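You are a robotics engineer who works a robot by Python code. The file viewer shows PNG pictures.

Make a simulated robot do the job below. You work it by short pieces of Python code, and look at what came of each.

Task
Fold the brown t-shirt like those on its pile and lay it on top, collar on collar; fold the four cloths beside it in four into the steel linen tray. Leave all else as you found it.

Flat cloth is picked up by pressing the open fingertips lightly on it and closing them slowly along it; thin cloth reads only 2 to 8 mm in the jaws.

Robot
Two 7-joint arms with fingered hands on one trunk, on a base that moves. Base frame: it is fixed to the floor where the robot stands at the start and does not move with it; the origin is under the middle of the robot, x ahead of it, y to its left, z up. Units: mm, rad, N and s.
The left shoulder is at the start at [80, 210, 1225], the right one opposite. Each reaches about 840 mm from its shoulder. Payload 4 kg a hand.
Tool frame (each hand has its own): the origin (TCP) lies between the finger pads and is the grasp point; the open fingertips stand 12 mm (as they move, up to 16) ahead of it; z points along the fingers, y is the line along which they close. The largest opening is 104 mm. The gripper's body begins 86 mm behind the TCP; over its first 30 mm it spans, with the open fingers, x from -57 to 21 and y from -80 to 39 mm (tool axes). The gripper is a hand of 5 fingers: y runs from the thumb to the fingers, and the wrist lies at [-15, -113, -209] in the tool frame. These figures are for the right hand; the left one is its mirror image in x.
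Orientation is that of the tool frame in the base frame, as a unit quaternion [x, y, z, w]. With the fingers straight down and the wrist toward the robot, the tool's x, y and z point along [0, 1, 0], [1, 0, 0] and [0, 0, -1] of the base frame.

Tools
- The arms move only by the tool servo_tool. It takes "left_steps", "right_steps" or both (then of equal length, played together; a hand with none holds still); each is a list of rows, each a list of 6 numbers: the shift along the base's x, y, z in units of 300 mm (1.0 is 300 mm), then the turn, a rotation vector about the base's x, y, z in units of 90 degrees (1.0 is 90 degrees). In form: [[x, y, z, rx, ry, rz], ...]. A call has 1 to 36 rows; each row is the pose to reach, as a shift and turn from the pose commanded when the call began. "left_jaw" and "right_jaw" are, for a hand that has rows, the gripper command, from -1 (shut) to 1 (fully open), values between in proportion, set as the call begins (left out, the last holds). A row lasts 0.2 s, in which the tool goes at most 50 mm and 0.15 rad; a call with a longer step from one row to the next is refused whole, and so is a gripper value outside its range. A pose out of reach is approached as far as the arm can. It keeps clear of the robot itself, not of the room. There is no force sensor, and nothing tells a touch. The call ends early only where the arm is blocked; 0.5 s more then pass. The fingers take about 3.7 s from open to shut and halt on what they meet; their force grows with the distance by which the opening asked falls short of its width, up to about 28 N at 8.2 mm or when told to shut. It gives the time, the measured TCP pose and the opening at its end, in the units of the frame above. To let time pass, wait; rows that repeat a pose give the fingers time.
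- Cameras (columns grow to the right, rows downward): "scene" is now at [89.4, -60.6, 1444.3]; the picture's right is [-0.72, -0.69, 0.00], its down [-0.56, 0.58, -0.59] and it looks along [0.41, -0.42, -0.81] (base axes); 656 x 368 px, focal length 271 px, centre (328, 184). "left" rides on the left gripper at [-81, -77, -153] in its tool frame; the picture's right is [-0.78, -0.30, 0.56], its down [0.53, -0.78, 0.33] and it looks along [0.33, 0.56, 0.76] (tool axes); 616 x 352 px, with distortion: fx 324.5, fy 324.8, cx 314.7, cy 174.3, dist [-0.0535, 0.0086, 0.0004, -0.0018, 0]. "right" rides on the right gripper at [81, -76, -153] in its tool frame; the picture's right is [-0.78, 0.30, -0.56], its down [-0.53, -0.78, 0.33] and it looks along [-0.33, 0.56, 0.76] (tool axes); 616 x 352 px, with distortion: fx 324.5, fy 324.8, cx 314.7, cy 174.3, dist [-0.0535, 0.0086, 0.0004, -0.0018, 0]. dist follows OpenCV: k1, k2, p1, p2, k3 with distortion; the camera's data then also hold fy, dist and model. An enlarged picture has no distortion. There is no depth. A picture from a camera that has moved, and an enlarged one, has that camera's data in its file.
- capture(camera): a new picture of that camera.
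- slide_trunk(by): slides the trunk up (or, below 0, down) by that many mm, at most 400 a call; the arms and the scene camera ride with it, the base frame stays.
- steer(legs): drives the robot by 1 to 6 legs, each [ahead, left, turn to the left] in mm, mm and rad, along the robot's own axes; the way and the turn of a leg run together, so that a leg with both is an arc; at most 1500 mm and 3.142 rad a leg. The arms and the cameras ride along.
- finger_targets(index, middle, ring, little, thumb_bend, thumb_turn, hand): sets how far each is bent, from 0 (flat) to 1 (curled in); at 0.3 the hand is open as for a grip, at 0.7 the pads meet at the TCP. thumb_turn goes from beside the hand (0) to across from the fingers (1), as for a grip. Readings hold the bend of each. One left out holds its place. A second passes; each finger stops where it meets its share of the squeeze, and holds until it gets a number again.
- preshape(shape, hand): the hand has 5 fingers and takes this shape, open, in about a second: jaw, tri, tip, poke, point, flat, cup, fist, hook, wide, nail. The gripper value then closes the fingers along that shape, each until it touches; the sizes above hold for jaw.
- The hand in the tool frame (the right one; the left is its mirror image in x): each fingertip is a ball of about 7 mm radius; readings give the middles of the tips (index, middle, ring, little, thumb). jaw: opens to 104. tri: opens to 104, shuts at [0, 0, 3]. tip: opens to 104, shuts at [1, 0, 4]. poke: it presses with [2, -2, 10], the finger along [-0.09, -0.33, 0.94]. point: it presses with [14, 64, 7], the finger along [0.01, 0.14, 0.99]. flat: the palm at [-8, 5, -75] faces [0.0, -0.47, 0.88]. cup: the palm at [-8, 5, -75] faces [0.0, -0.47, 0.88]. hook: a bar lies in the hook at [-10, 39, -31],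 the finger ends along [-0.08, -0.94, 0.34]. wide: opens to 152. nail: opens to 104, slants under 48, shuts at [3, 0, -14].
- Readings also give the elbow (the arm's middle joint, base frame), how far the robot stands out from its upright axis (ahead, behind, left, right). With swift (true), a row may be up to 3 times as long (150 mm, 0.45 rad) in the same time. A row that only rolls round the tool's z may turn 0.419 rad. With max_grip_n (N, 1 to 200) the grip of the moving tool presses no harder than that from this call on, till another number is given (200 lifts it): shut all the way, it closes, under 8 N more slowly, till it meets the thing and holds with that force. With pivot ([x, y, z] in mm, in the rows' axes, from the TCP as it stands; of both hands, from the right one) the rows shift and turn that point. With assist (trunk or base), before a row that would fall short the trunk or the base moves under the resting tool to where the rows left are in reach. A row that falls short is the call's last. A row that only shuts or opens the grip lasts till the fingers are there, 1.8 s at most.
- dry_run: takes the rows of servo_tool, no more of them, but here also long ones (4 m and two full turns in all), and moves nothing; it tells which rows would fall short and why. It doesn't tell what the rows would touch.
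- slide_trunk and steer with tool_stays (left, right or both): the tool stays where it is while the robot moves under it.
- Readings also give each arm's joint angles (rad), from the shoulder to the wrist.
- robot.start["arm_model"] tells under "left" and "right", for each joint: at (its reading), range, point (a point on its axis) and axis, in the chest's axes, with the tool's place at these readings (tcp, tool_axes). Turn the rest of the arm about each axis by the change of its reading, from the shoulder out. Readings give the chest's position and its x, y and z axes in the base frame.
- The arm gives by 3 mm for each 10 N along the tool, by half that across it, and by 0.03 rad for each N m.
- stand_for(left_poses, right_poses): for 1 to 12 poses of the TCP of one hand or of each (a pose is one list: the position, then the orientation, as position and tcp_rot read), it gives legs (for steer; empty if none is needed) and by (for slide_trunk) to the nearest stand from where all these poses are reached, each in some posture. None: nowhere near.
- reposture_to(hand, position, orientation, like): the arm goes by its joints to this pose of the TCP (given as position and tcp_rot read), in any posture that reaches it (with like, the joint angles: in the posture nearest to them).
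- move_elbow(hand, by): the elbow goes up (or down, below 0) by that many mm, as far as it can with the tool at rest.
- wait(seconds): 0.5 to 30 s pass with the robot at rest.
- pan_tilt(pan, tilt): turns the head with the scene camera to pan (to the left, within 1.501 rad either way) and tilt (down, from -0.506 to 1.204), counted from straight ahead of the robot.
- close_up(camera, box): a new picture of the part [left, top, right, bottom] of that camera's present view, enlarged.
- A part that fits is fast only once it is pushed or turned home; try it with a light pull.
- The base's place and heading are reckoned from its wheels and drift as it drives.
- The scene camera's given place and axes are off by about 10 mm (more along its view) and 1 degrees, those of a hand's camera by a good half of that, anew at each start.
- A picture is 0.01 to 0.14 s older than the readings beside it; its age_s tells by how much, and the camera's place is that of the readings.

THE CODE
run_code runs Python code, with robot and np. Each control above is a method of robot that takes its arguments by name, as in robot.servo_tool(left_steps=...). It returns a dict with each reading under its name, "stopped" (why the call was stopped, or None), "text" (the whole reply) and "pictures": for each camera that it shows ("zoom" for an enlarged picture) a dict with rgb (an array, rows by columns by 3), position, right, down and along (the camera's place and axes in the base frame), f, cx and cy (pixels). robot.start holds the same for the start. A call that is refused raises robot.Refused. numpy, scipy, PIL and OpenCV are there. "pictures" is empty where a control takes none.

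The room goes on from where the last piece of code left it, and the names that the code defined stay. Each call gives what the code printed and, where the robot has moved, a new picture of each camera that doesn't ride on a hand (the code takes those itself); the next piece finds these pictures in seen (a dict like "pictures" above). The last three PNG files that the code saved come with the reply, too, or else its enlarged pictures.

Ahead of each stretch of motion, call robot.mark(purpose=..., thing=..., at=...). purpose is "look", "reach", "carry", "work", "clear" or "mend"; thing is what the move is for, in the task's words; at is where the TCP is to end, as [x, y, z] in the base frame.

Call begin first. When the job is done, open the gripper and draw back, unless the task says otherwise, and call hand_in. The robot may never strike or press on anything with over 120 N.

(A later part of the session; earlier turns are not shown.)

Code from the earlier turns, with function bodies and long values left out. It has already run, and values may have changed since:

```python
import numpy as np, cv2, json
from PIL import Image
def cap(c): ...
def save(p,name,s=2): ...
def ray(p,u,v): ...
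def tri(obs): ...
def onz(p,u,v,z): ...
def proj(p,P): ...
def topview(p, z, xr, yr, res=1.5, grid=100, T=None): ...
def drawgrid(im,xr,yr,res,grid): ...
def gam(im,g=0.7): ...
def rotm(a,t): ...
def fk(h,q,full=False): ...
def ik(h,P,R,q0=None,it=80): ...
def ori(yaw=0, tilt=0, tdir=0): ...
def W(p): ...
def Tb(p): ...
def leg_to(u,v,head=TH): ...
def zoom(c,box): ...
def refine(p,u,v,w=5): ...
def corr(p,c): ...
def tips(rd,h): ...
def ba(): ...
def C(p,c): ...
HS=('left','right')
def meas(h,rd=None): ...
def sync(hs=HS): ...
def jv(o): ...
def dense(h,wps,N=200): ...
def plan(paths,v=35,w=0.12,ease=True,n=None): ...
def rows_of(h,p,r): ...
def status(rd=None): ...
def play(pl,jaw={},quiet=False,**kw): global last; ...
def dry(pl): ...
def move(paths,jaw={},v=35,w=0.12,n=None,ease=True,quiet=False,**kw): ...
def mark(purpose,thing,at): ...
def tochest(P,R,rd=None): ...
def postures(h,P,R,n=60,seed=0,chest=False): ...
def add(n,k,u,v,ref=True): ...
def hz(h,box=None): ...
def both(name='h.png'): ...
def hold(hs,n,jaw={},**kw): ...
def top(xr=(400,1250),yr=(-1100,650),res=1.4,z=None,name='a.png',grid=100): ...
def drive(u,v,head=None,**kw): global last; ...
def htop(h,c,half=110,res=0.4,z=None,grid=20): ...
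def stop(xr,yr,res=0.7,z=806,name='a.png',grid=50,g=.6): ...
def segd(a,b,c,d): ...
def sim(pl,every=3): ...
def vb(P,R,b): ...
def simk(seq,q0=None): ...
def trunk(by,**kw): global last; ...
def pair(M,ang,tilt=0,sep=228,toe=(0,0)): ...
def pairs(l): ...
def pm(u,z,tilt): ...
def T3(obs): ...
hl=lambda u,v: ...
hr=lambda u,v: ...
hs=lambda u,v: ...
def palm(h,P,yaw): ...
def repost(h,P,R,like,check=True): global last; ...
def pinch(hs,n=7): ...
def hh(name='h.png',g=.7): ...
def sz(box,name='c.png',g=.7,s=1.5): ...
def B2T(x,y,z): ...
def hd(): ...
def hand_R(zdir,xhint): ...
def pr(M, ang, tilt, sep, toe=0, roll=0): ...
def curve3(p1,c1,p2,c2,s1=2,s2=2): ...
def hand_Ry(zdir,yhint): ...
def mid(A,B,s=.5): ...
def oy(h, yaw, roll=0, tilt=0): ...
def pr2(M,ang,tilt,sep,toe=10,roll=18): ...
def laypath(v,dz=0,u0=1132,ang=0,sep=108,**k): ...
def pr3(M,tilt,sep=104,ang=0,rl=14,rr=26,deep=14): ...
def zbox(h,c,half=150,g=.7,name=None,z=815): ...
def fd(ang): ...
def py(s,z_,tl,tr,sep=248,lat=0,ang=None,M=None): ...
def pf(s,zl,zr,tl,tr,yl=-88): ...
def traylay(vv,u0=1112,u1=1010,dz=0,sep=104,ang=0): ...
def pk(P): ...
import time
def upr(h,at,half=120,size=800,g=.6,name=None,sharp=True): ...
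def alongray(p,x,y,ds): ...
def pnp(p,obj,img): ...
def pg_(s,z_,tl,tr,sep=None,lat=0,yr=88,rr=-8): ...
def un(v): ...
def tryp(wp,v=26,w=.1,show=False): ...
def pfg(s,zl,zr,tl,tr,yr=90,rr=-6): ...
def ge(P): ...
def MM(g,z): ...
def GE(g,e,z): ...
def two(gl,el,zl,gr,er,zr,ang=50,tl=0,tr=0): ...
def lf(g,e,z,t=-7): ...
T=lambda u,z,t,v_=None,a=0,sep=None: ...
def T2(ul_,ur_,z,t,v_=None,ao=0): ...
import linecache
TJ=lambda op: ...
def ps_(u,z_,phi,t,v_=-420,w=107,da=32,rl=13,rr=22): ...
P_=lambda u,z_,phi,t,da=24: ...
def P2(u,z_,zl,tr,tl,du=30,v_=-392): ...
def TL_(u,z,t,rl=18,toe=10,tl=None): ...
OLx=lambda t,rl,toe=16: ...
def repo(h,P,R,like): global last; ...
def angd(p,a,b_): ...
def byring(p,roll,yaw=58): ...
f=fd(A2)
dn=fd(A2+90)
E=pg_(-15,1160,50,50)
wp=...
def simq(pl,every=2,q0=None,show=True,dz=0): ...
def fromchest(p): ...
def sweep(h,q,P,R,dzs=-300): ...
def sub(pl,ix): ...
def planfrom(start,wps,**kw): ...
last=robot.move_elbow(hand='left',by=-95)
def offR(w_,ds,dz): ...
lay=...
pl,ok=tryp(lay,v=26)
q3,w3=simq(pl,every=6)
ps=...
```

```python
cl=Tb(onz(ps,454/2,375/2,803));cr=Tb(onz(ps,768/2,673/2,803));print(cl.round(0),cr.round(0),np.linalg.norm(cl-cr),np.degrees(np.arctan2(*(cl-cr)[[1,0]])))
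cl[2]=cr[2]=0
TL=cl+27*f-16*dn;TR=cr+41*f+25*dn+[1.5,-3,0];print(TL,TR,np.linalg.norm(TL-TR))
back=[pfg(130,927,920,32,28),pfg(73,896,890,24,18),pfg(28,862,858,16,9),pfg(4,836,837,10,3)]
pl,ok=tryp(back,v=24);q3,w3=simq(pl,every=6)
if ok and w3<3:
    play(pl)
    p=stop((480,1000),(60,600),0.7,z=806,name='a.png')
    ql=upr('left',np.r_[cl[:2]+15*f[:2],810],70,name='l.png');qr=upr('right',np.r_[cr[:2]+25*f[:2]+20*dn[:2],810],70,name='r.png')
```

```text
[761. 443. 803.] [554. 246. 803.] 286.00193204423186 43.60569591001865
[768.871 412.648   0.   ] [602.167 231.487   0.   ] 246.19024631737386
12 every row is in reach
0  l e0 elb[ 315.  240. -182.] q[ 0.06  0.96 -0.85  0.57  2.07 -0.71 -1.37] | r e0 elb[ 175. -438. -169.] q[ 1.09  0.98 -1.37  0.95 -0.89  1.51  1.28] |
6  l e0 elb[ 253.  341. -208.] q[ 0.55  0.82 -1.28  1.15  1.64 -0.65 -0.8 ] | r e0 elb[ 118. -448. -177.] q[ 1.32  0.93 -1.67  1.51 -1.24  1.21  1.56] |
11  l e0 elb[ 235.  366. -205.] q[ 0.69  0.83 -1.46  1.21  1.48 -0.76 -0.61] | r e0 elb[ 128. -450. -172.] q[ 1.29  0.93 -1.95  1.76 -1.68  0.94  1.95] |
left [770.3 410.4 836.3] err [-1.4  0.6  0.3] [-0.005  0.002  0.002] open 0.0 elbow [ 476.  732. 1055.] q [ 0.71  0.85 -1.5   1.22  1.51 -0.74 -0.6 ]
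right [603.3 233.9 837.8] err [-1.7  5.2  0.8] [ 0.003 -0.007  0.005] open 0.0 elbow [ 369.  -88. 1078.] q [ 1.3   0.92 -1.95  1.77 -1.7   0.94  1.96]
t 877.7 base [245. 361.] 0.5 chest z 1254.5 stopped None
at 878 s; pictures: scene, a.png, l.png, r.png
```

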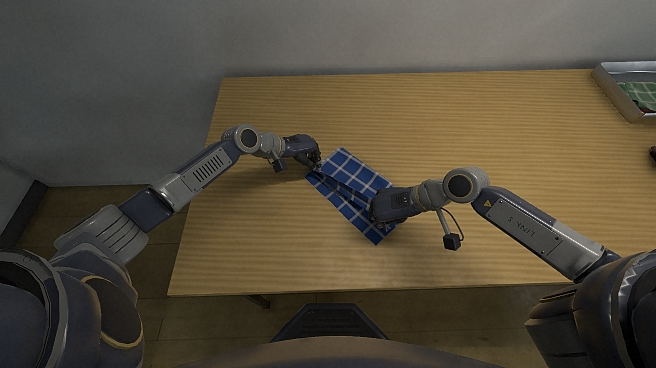

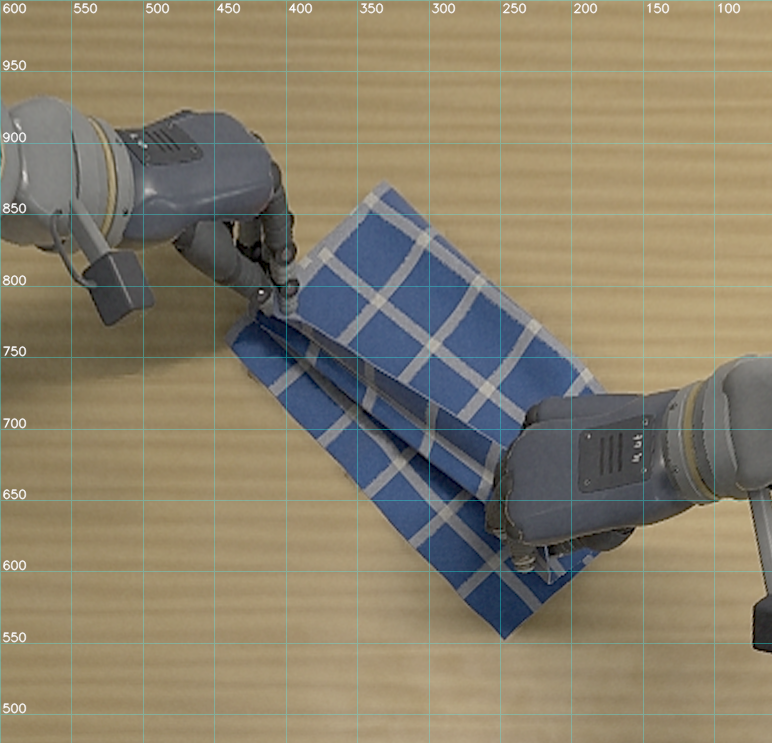

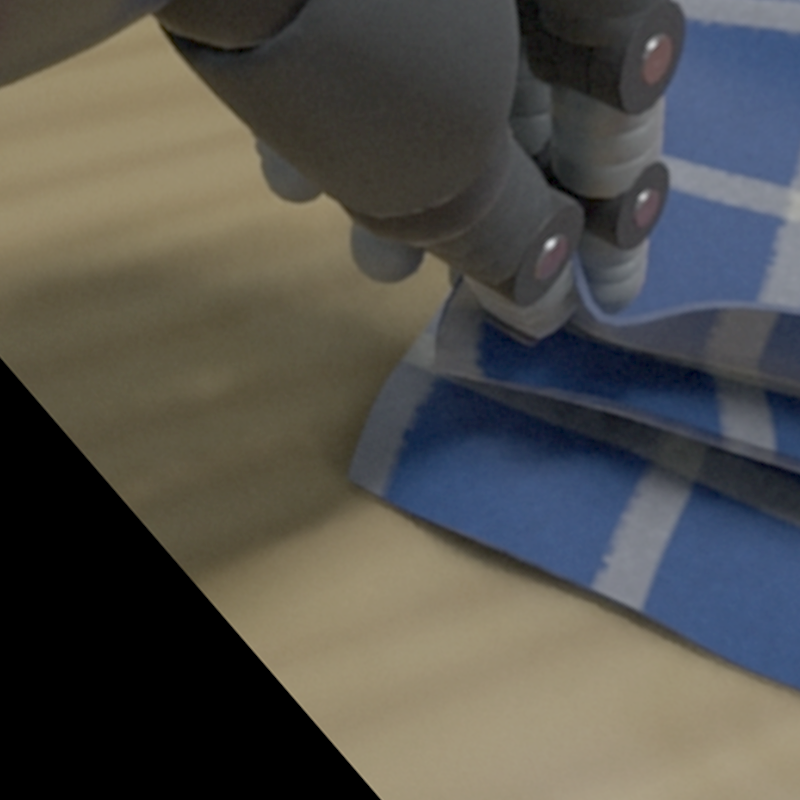

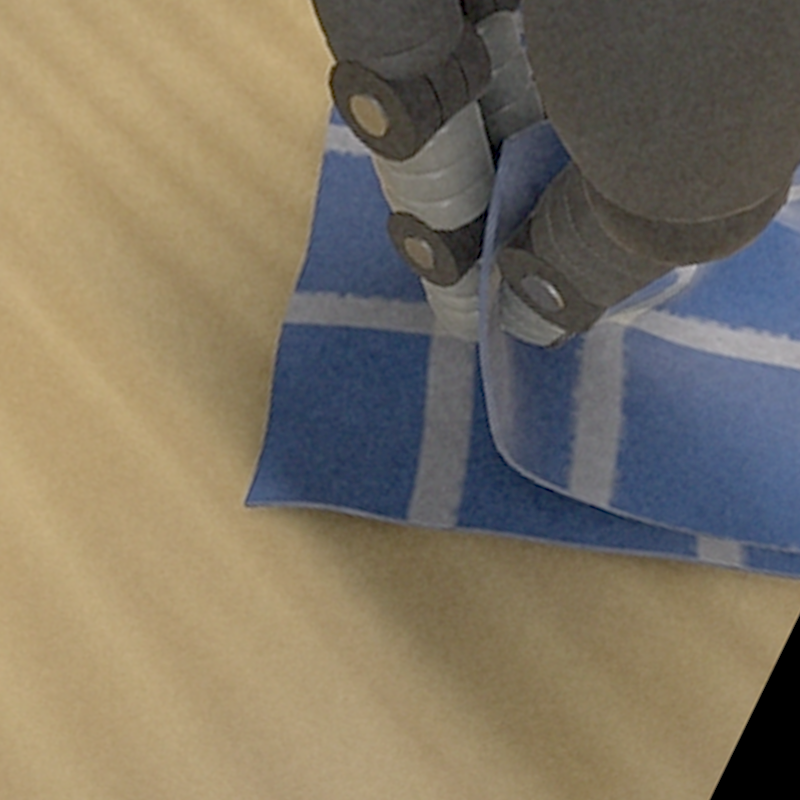

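```python
p=stop((540,900),(130,470),0.4,z=809,name='a.png')
fe=un(np.r_[(cl-cr)[1],-(cl-cr)[0],0]);print(fe)
for nm,pt,z_ in [('top stripe2 at side',(594,497),810),('low stripe1',(435,525),803),('low stripe2',(720,562),803),('corner',(247,504),805),('top x',(610,318),810),('low x',(455,322),803)]:
    P=Tb(onz(qr,*pt,z_));print(nm,P.round(0),'along',((P-cr)@fe).round(1),'across',((P-cr)@un(cl-cr)).round(1))
qr2=upr('right',np.r_[cr[:2]+110*f[:2]+20*dn[:2],810],90,name='r.png');ql2=upr('left',np.r_[cl[:2]+100*f[:2]-30*dn[:2],810],100,name='l.png')
```

```text
[ 0.69  -0.724  0.   ]
top stripe2 at side [598. 207. 810.] along 58.6 across 4.9
low stripe1 [577. 222. 803.] along 32.9 across 0.5
low stripe2 [609. 187. 803.] along 80.4 across -0.8
corner [554. 245. 805.] along 1.0 across -0.4
top x [628. 232. 810.] along 60.8 across 43.7
low x [609. 254. 803.] along 32.2 across 45.1
at 878 s; pictures: a.png, r.png, l.png
```

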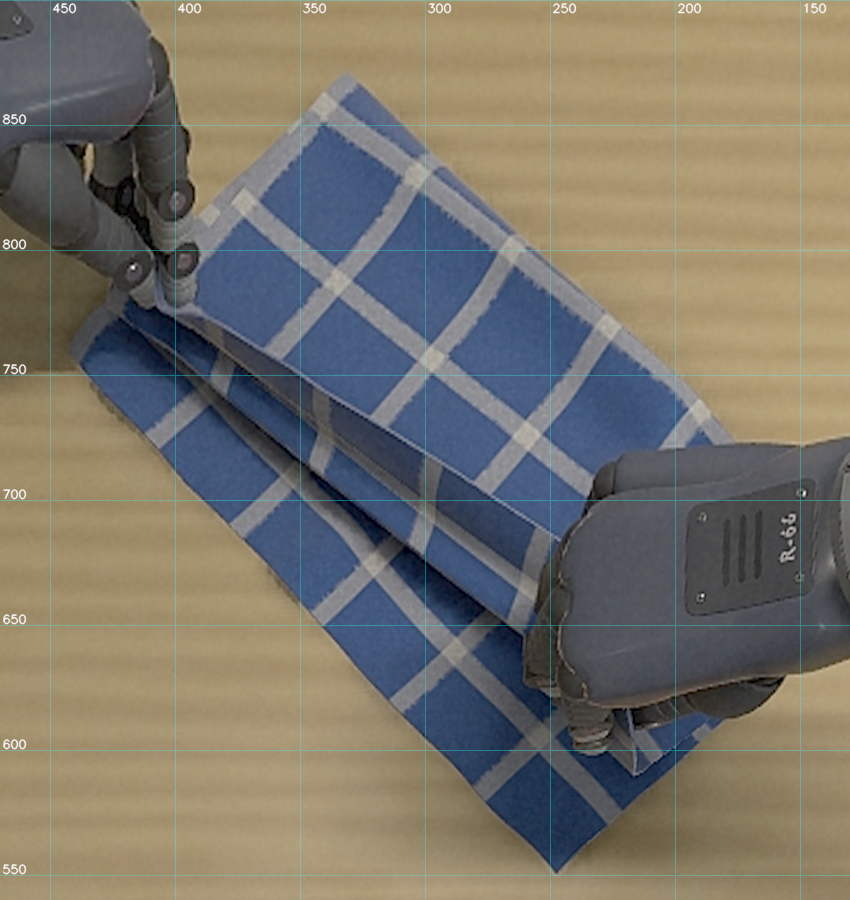

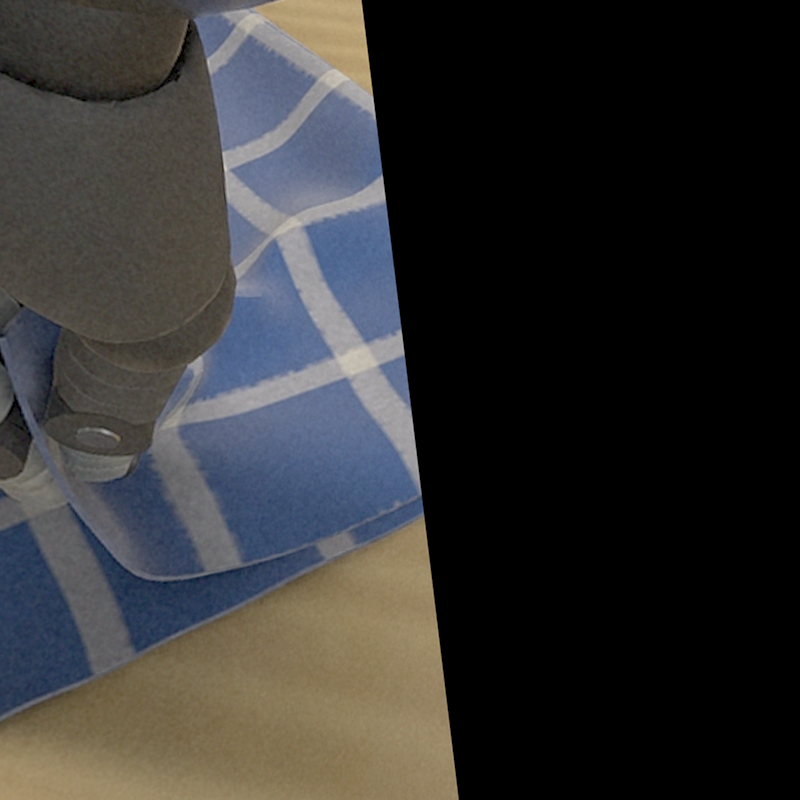

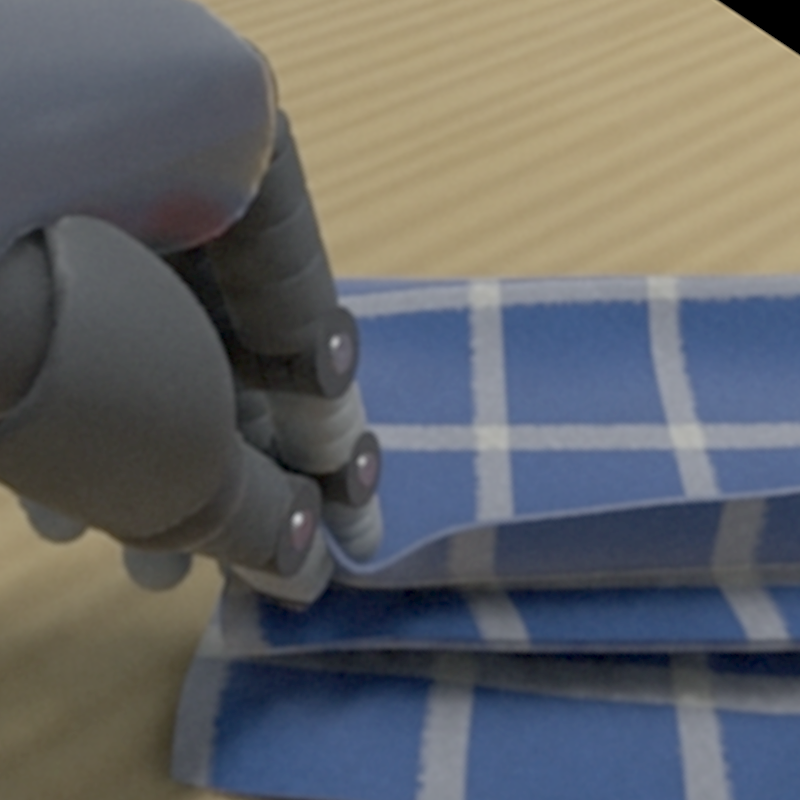

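```python
TL=TL+28*fe+1*dn;TR=TR+12*fe-1*dn;print(np.linalg.norm(TL-TR))
wp2=[pfg(20,872,868,15,9),pfg(70,908,902,24,18),pfg(122,930,924,30,26)]
wp3=[pfg(73,896,890,24,18),pfg(28,862,858,16,9),pfg(4,836,837,10,3)]
pl,ok=tryp(wp2+wp3,v=24);q3,w3=simq(pl,every=30)
if ok and w3<3:
    mark('mend','blue cloth (first fold)',wp3[-1]['right'][0])
    move(pairs(wp2),v=26,quiet=True);move(pairs(wp3),v=24)
    p=stop((540,900),(130,470),0.4,z=809,name='a.png')
    ql=upr('left',np.r_[cl[:2]+40*f[:2],810],80,name='l.png');qr=upr('right',np.r_[cr[:2]+40*f[:2]+20*dn[:2],810],70,name='r.png')
```

```text
247.655869888929
16 every row is in reach
0  l e0 elb[ 243.  368. -197.] q[ 0.67  0.86 -1.48  1.2   1.52 -0.73 -0.6 ] | r e0 elb[ 123. -450. -174.] q[ 1.31  0.93 -1.92  1.75 -1.65  0.96  1.92] |
15  l e0 elb[ 261.  352. -193.] q[ 0.57  0.88 -1.45  1.11  1.55 -0.72 -0.61] | r e0 elb[ 129. -451. -170.] q[ 1.29  0.94 -1.92  1.72 -1.64  0.96  1.9 ] |
left [791.1 390.1 836.9] err [-0.7 -0.1  0.9] [-0.004  0.003  0.002] open 0.0 elbow [ 500.  715. 1062.] q [ 0.58  0.88 -1.46  1.12  1.55 -0.71 -0.6 ]
right [610.6 223.7 836.9] err [-1.9  4.4 -0.1] [ 0.    -0.003  0.003] open 0.0 elbow [ 372.  -90. 1083.] q [ 1.29  0.94 -1.93  1.74 -1.66  0.95  1.92]
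t 881.8 base [245. 361.] 0.5 chest z 1254.3 stopped None
at 882 s; pictures: scene, a.png, l.png, r.png
```

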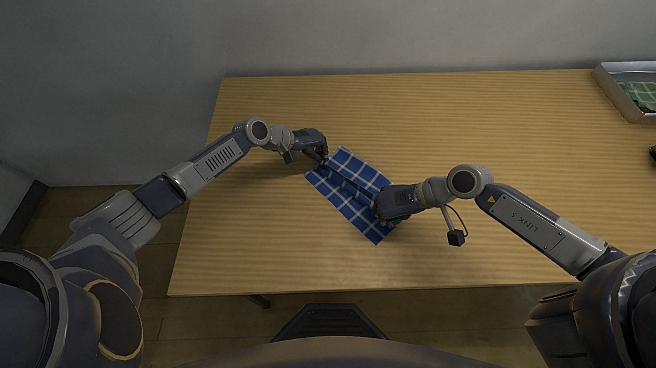

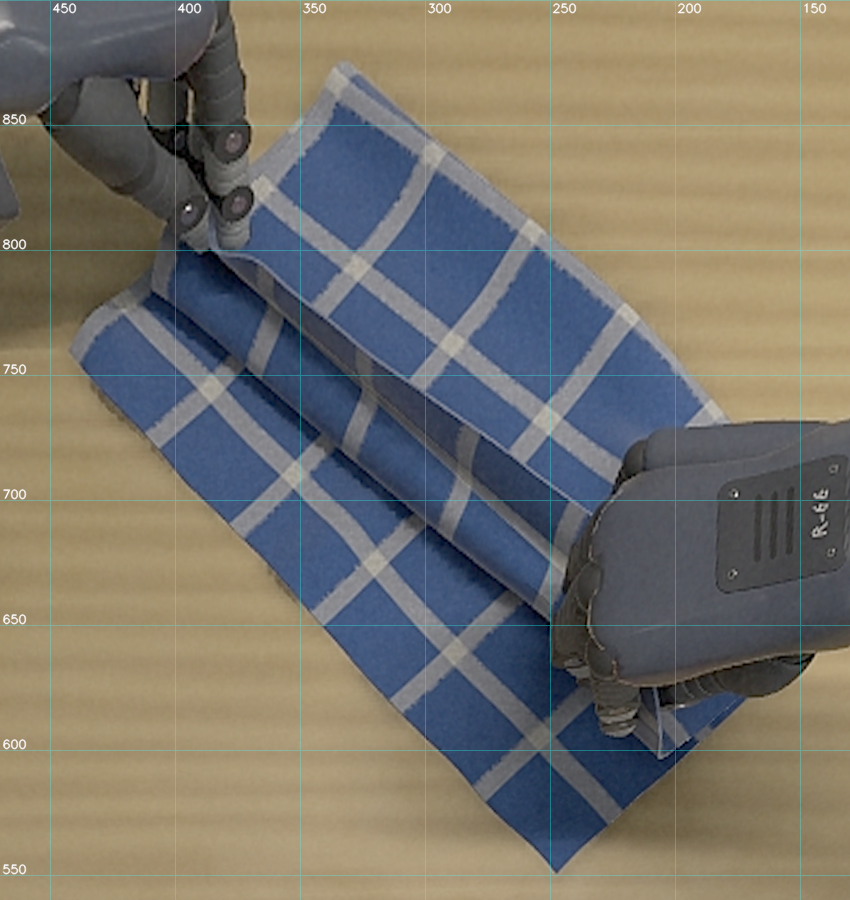

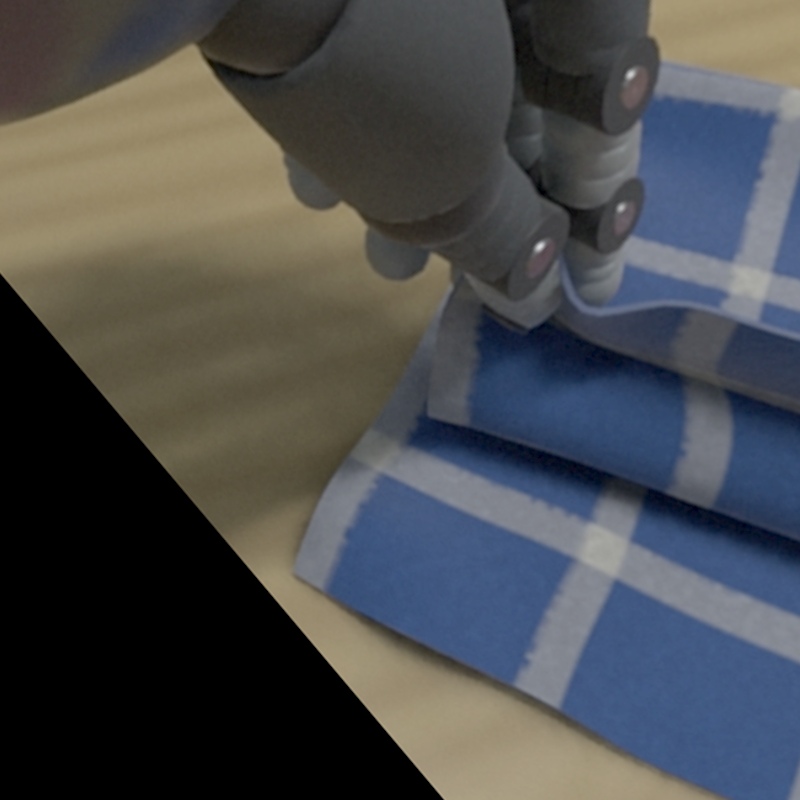

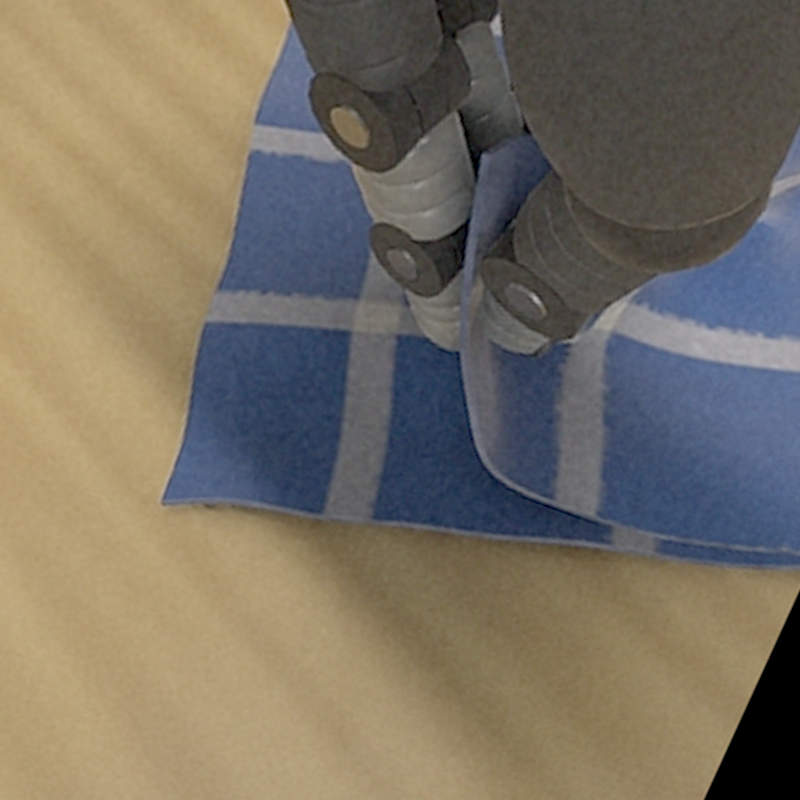

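```python
mark('clear','blue cloth',np.r_[TR[:2],890])
e0=pfg(-2,832,831,8,3)
play(plan({h:[e0[h]] for h in HS},n=6,ease=False),{'left':34,'right':28},quiet=True)
ql=upr('left',np.r_[cl[:2]+40*f[:2],810],80,name='b.png')
w1={h:(e0[h][0]-(38 if h=='left' else 32)*fe+[0,0,-3],e0[h][1]) for h in HS}
w2={h:(e0[h][0]-(66 if h=='left' else 52)*fe+[0,0,2],e0[h][1]) for h in HS}
w3={h:(e0[h][0]-(72 if h=='left' else 56)*fe+[0,0,62],e0[h][1]) for h in HS}
pl,ok=tryp([w1,w2,w3],v=16)
if ok:
    play(pl)
    p=stop((500,920),(90,490),0.45,z=807,name='a.png')
    ql=upr('left',np.r_[cl[:2]+40*f[:2],810],90,name='l.png');qr=upr('right',np.r_[cr[:2]+40*f[:2]+20*dn[:2],810],80,name='r.png')
```

```text
10 every row is in reach
left [737.5 447.4 894.3] err [-0.3  0.8  0.3] [-0.003 -0.002  0.002] open 34.3 elbow [ 453.  777. 1079.] q [ 0.91  0.95 -1.57  1.49  1.47 -0.85 -0.43]
right [568.3 267.2 892. ] err [-1.4  3.1 -1. ] [ 0.    -0.003  0.003] open 28.8 elbow [ 375.  -94. 1089.] q [ 1.29  0.96 -1.94  2.02 -1.83  0.98  2.26]
t 887.0 base [245. 361.] 0.5 chest z 1253.7 stopped None
at 887 s; pictures: scene, a.png, l.png, r.png
```

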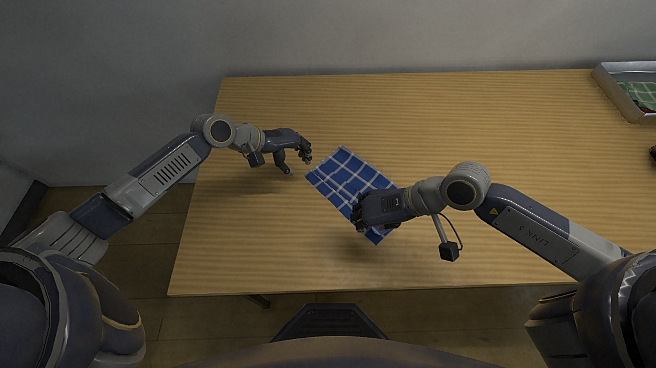

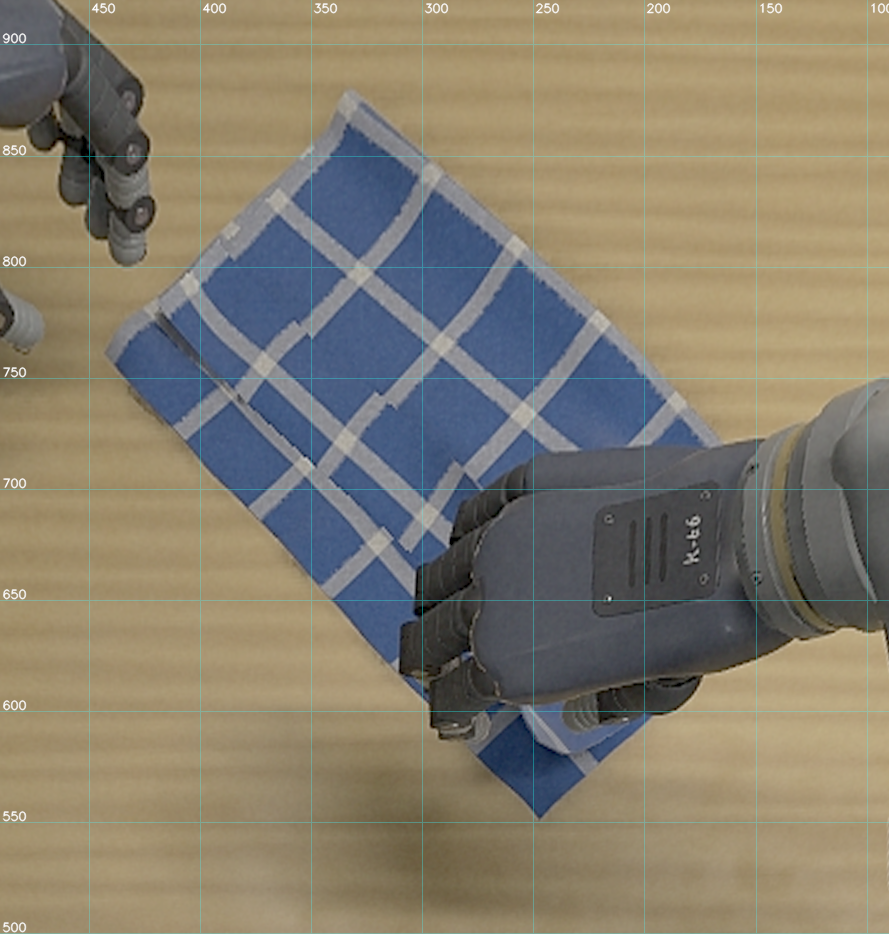

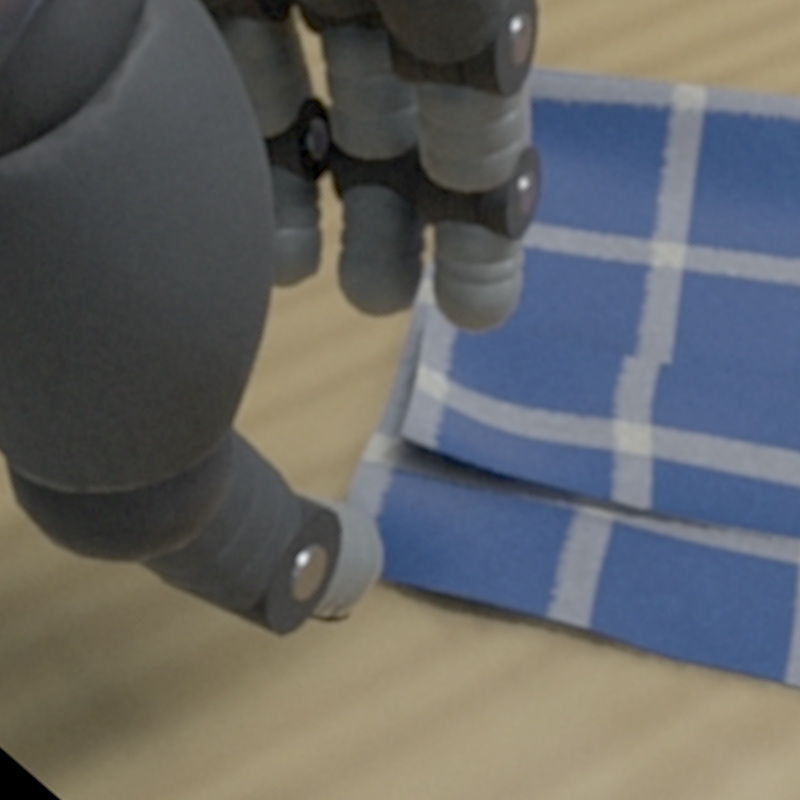

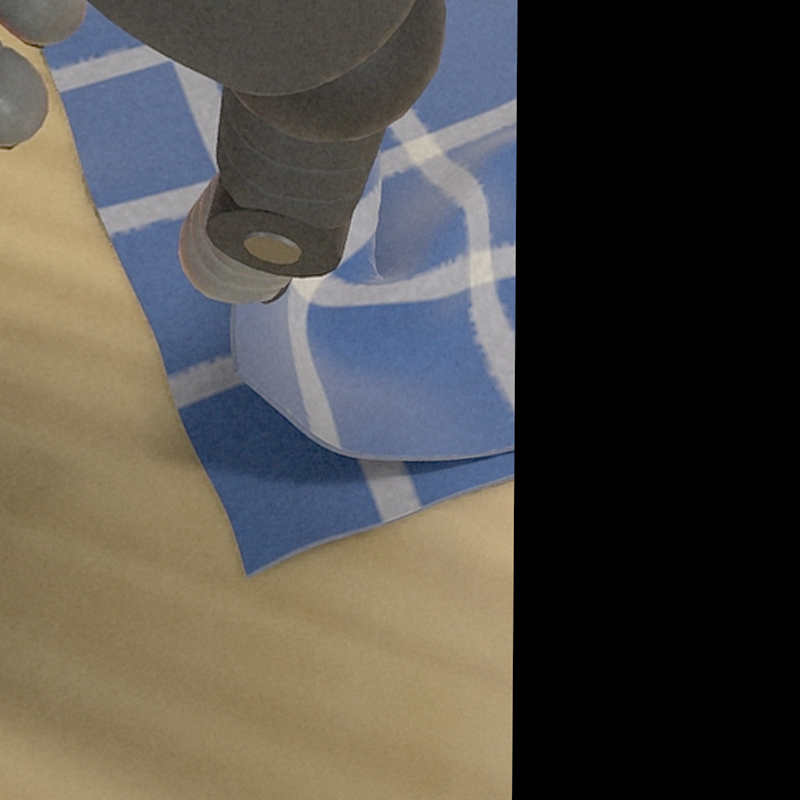

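```python
ql=upr('left',[680,290,810],110,name='l.png');qr=upr('right',[640,260,815],70,name='r.png');ps=sz([295,140,400,215],'s.png',s=2,g=.6)
```

```text
at 887 s; pictures: l.png, r.png, s.png
```

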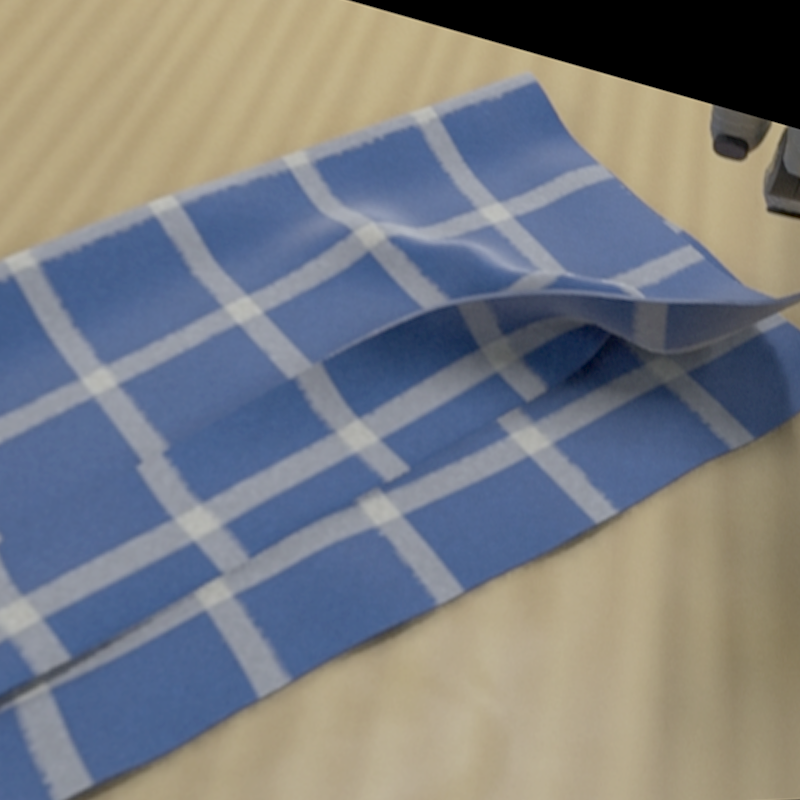

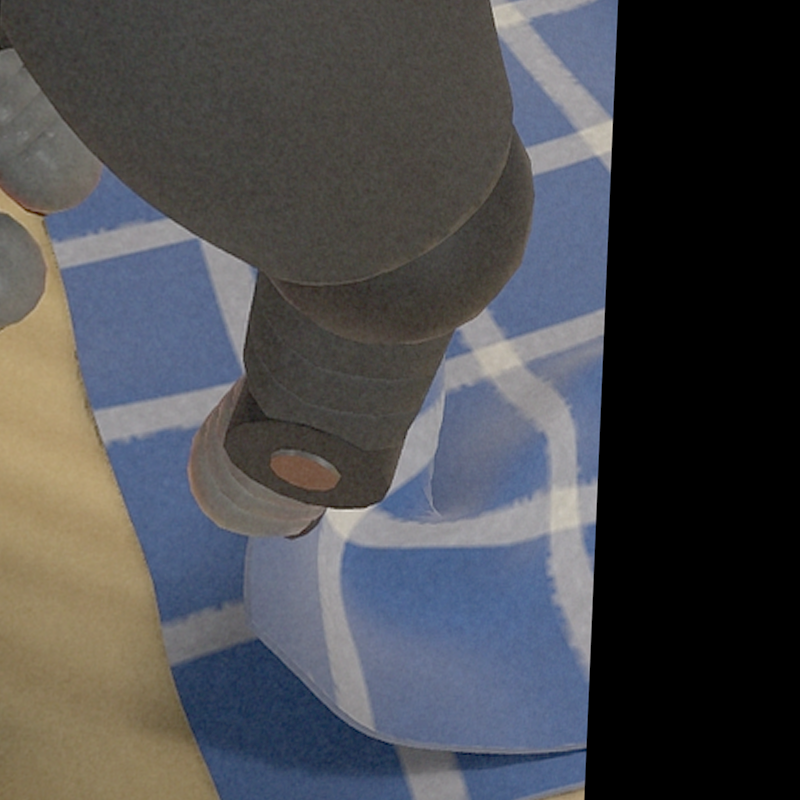

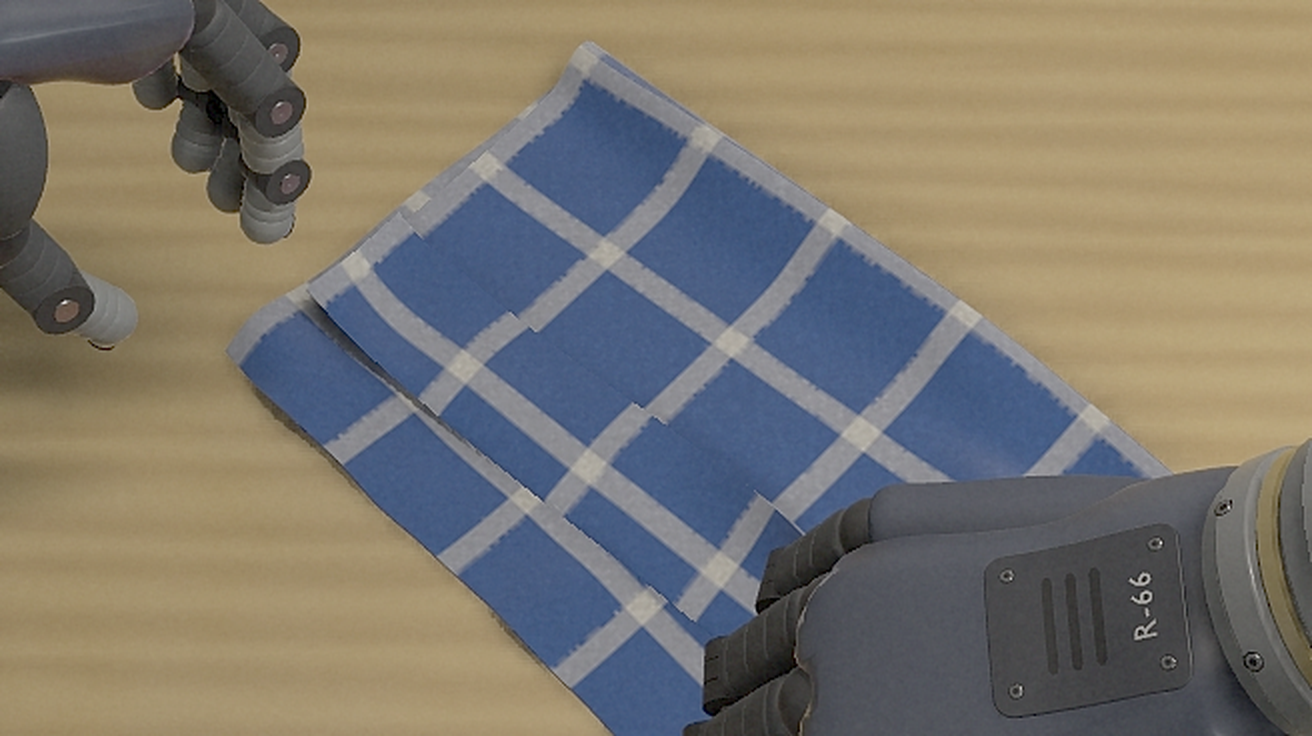

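```python
import time
status()
p=stop((480,960),(60,540),0.55,z=806,name='a.png')
hh('h.png')
S=C(cap('scene'),'scene')
Image.fromarray(gam(S['rgb'],.7)).resize((1312,736),Image.LANCZOS).save('s.png')
```

```text
left [737.5 447.4 894.3] err [-0.3  0.8  0.3] [-0.003 -0.002  0.002] open 34.3 elbow [ 453.  777. 1079.] q [ 0.91  0.95 -1.57  1.49  1.47 -0.85 -0.43]
right [568.3 267.2 892. ] err [-1.4  3.1 -1. ] [ 0.    -0.003  0.003] open 28.8 elbow [ 375.  -94. 1089.] q [ 1.29  0.96 -1.94  2.02 -1.83  0.98  2.26]
t 887.0 base [245. 361.] 0.5 chest z 1253.7 stopped None
at 887 s; pictures: a.png, h.png, s.png
```

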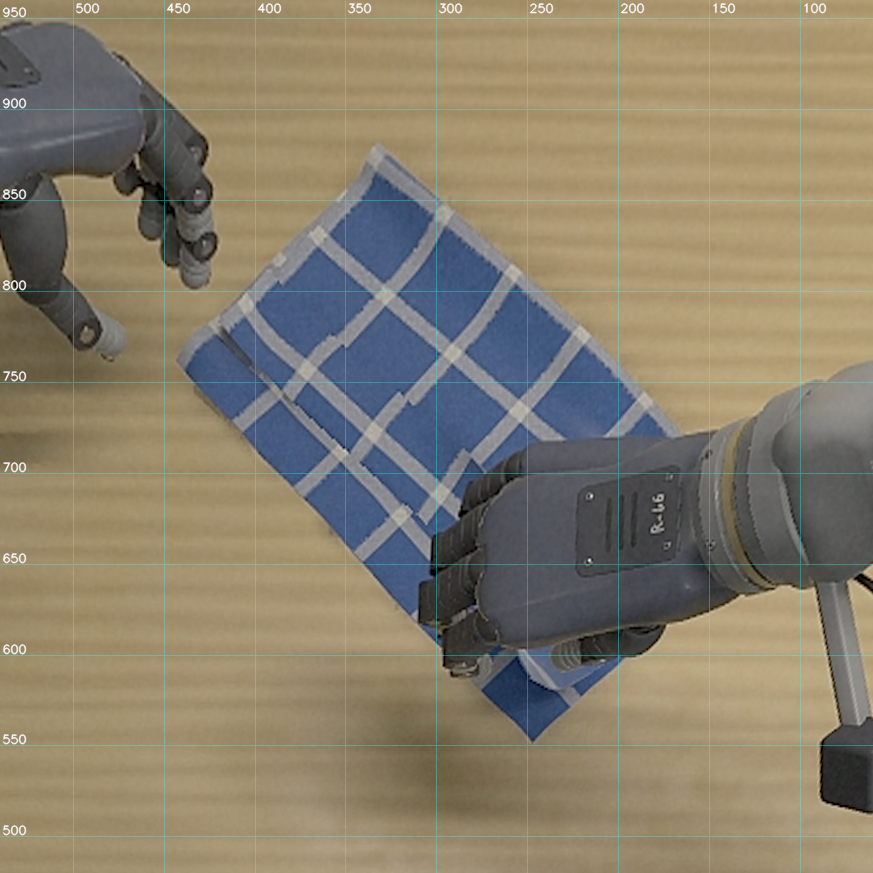

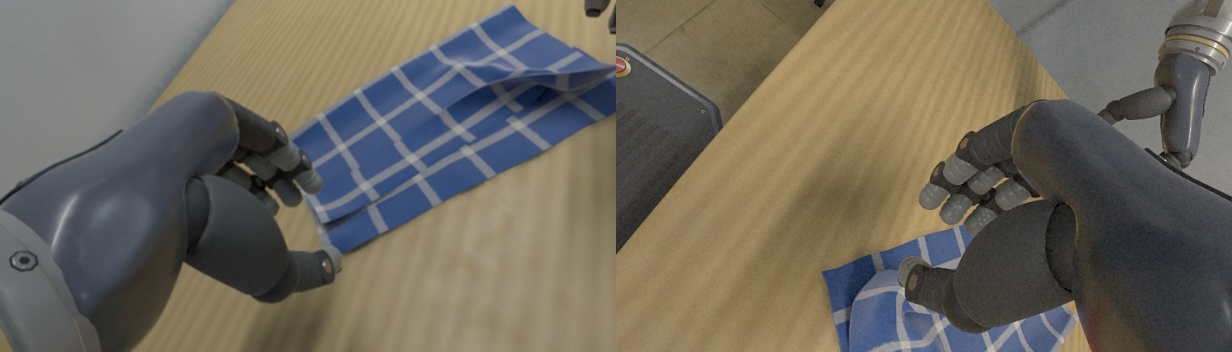

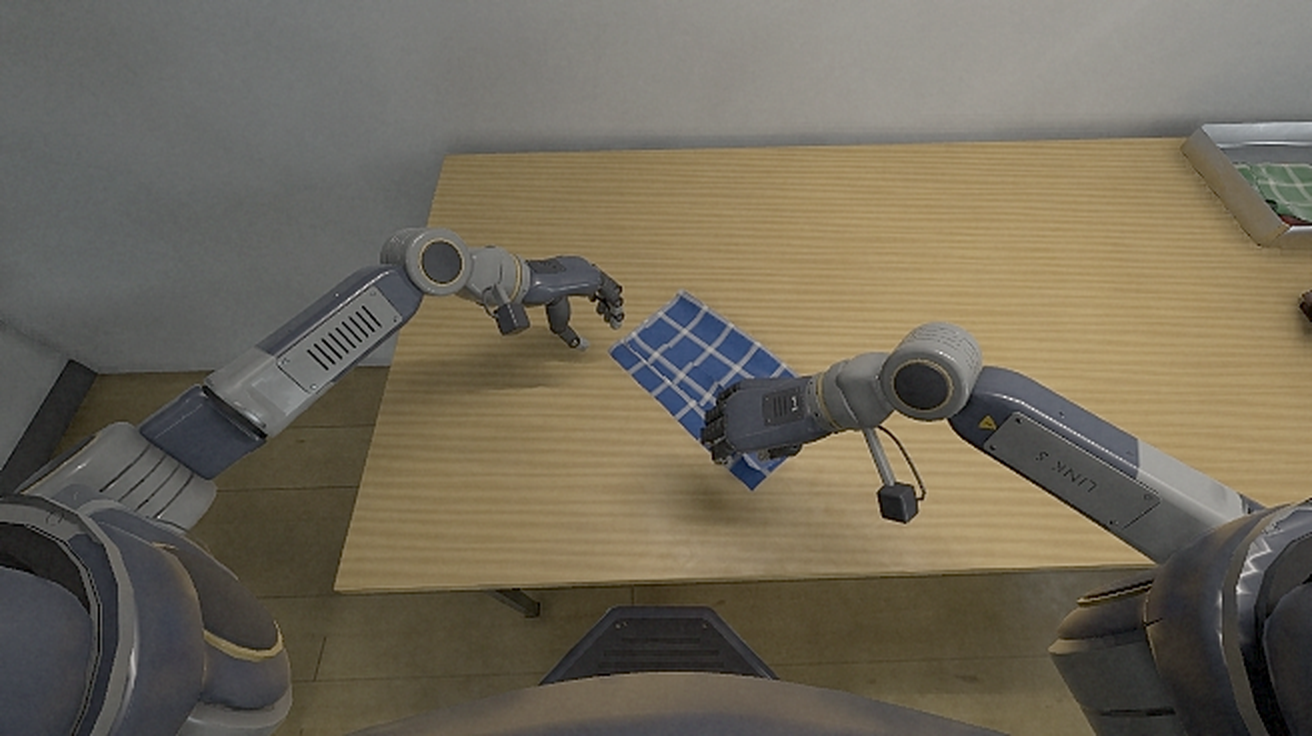

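```python
pL=upr('left',(660,290,810),130,size=1000,name='l.png')
pR=upr('right',(590,235,815),90,size=900,name='r.png')
pL2=upr('left',(770,380,805),90,size=900,name='l2.png')
```

```text
at 887 s; pictures: l.png, r.png, l2.png
```

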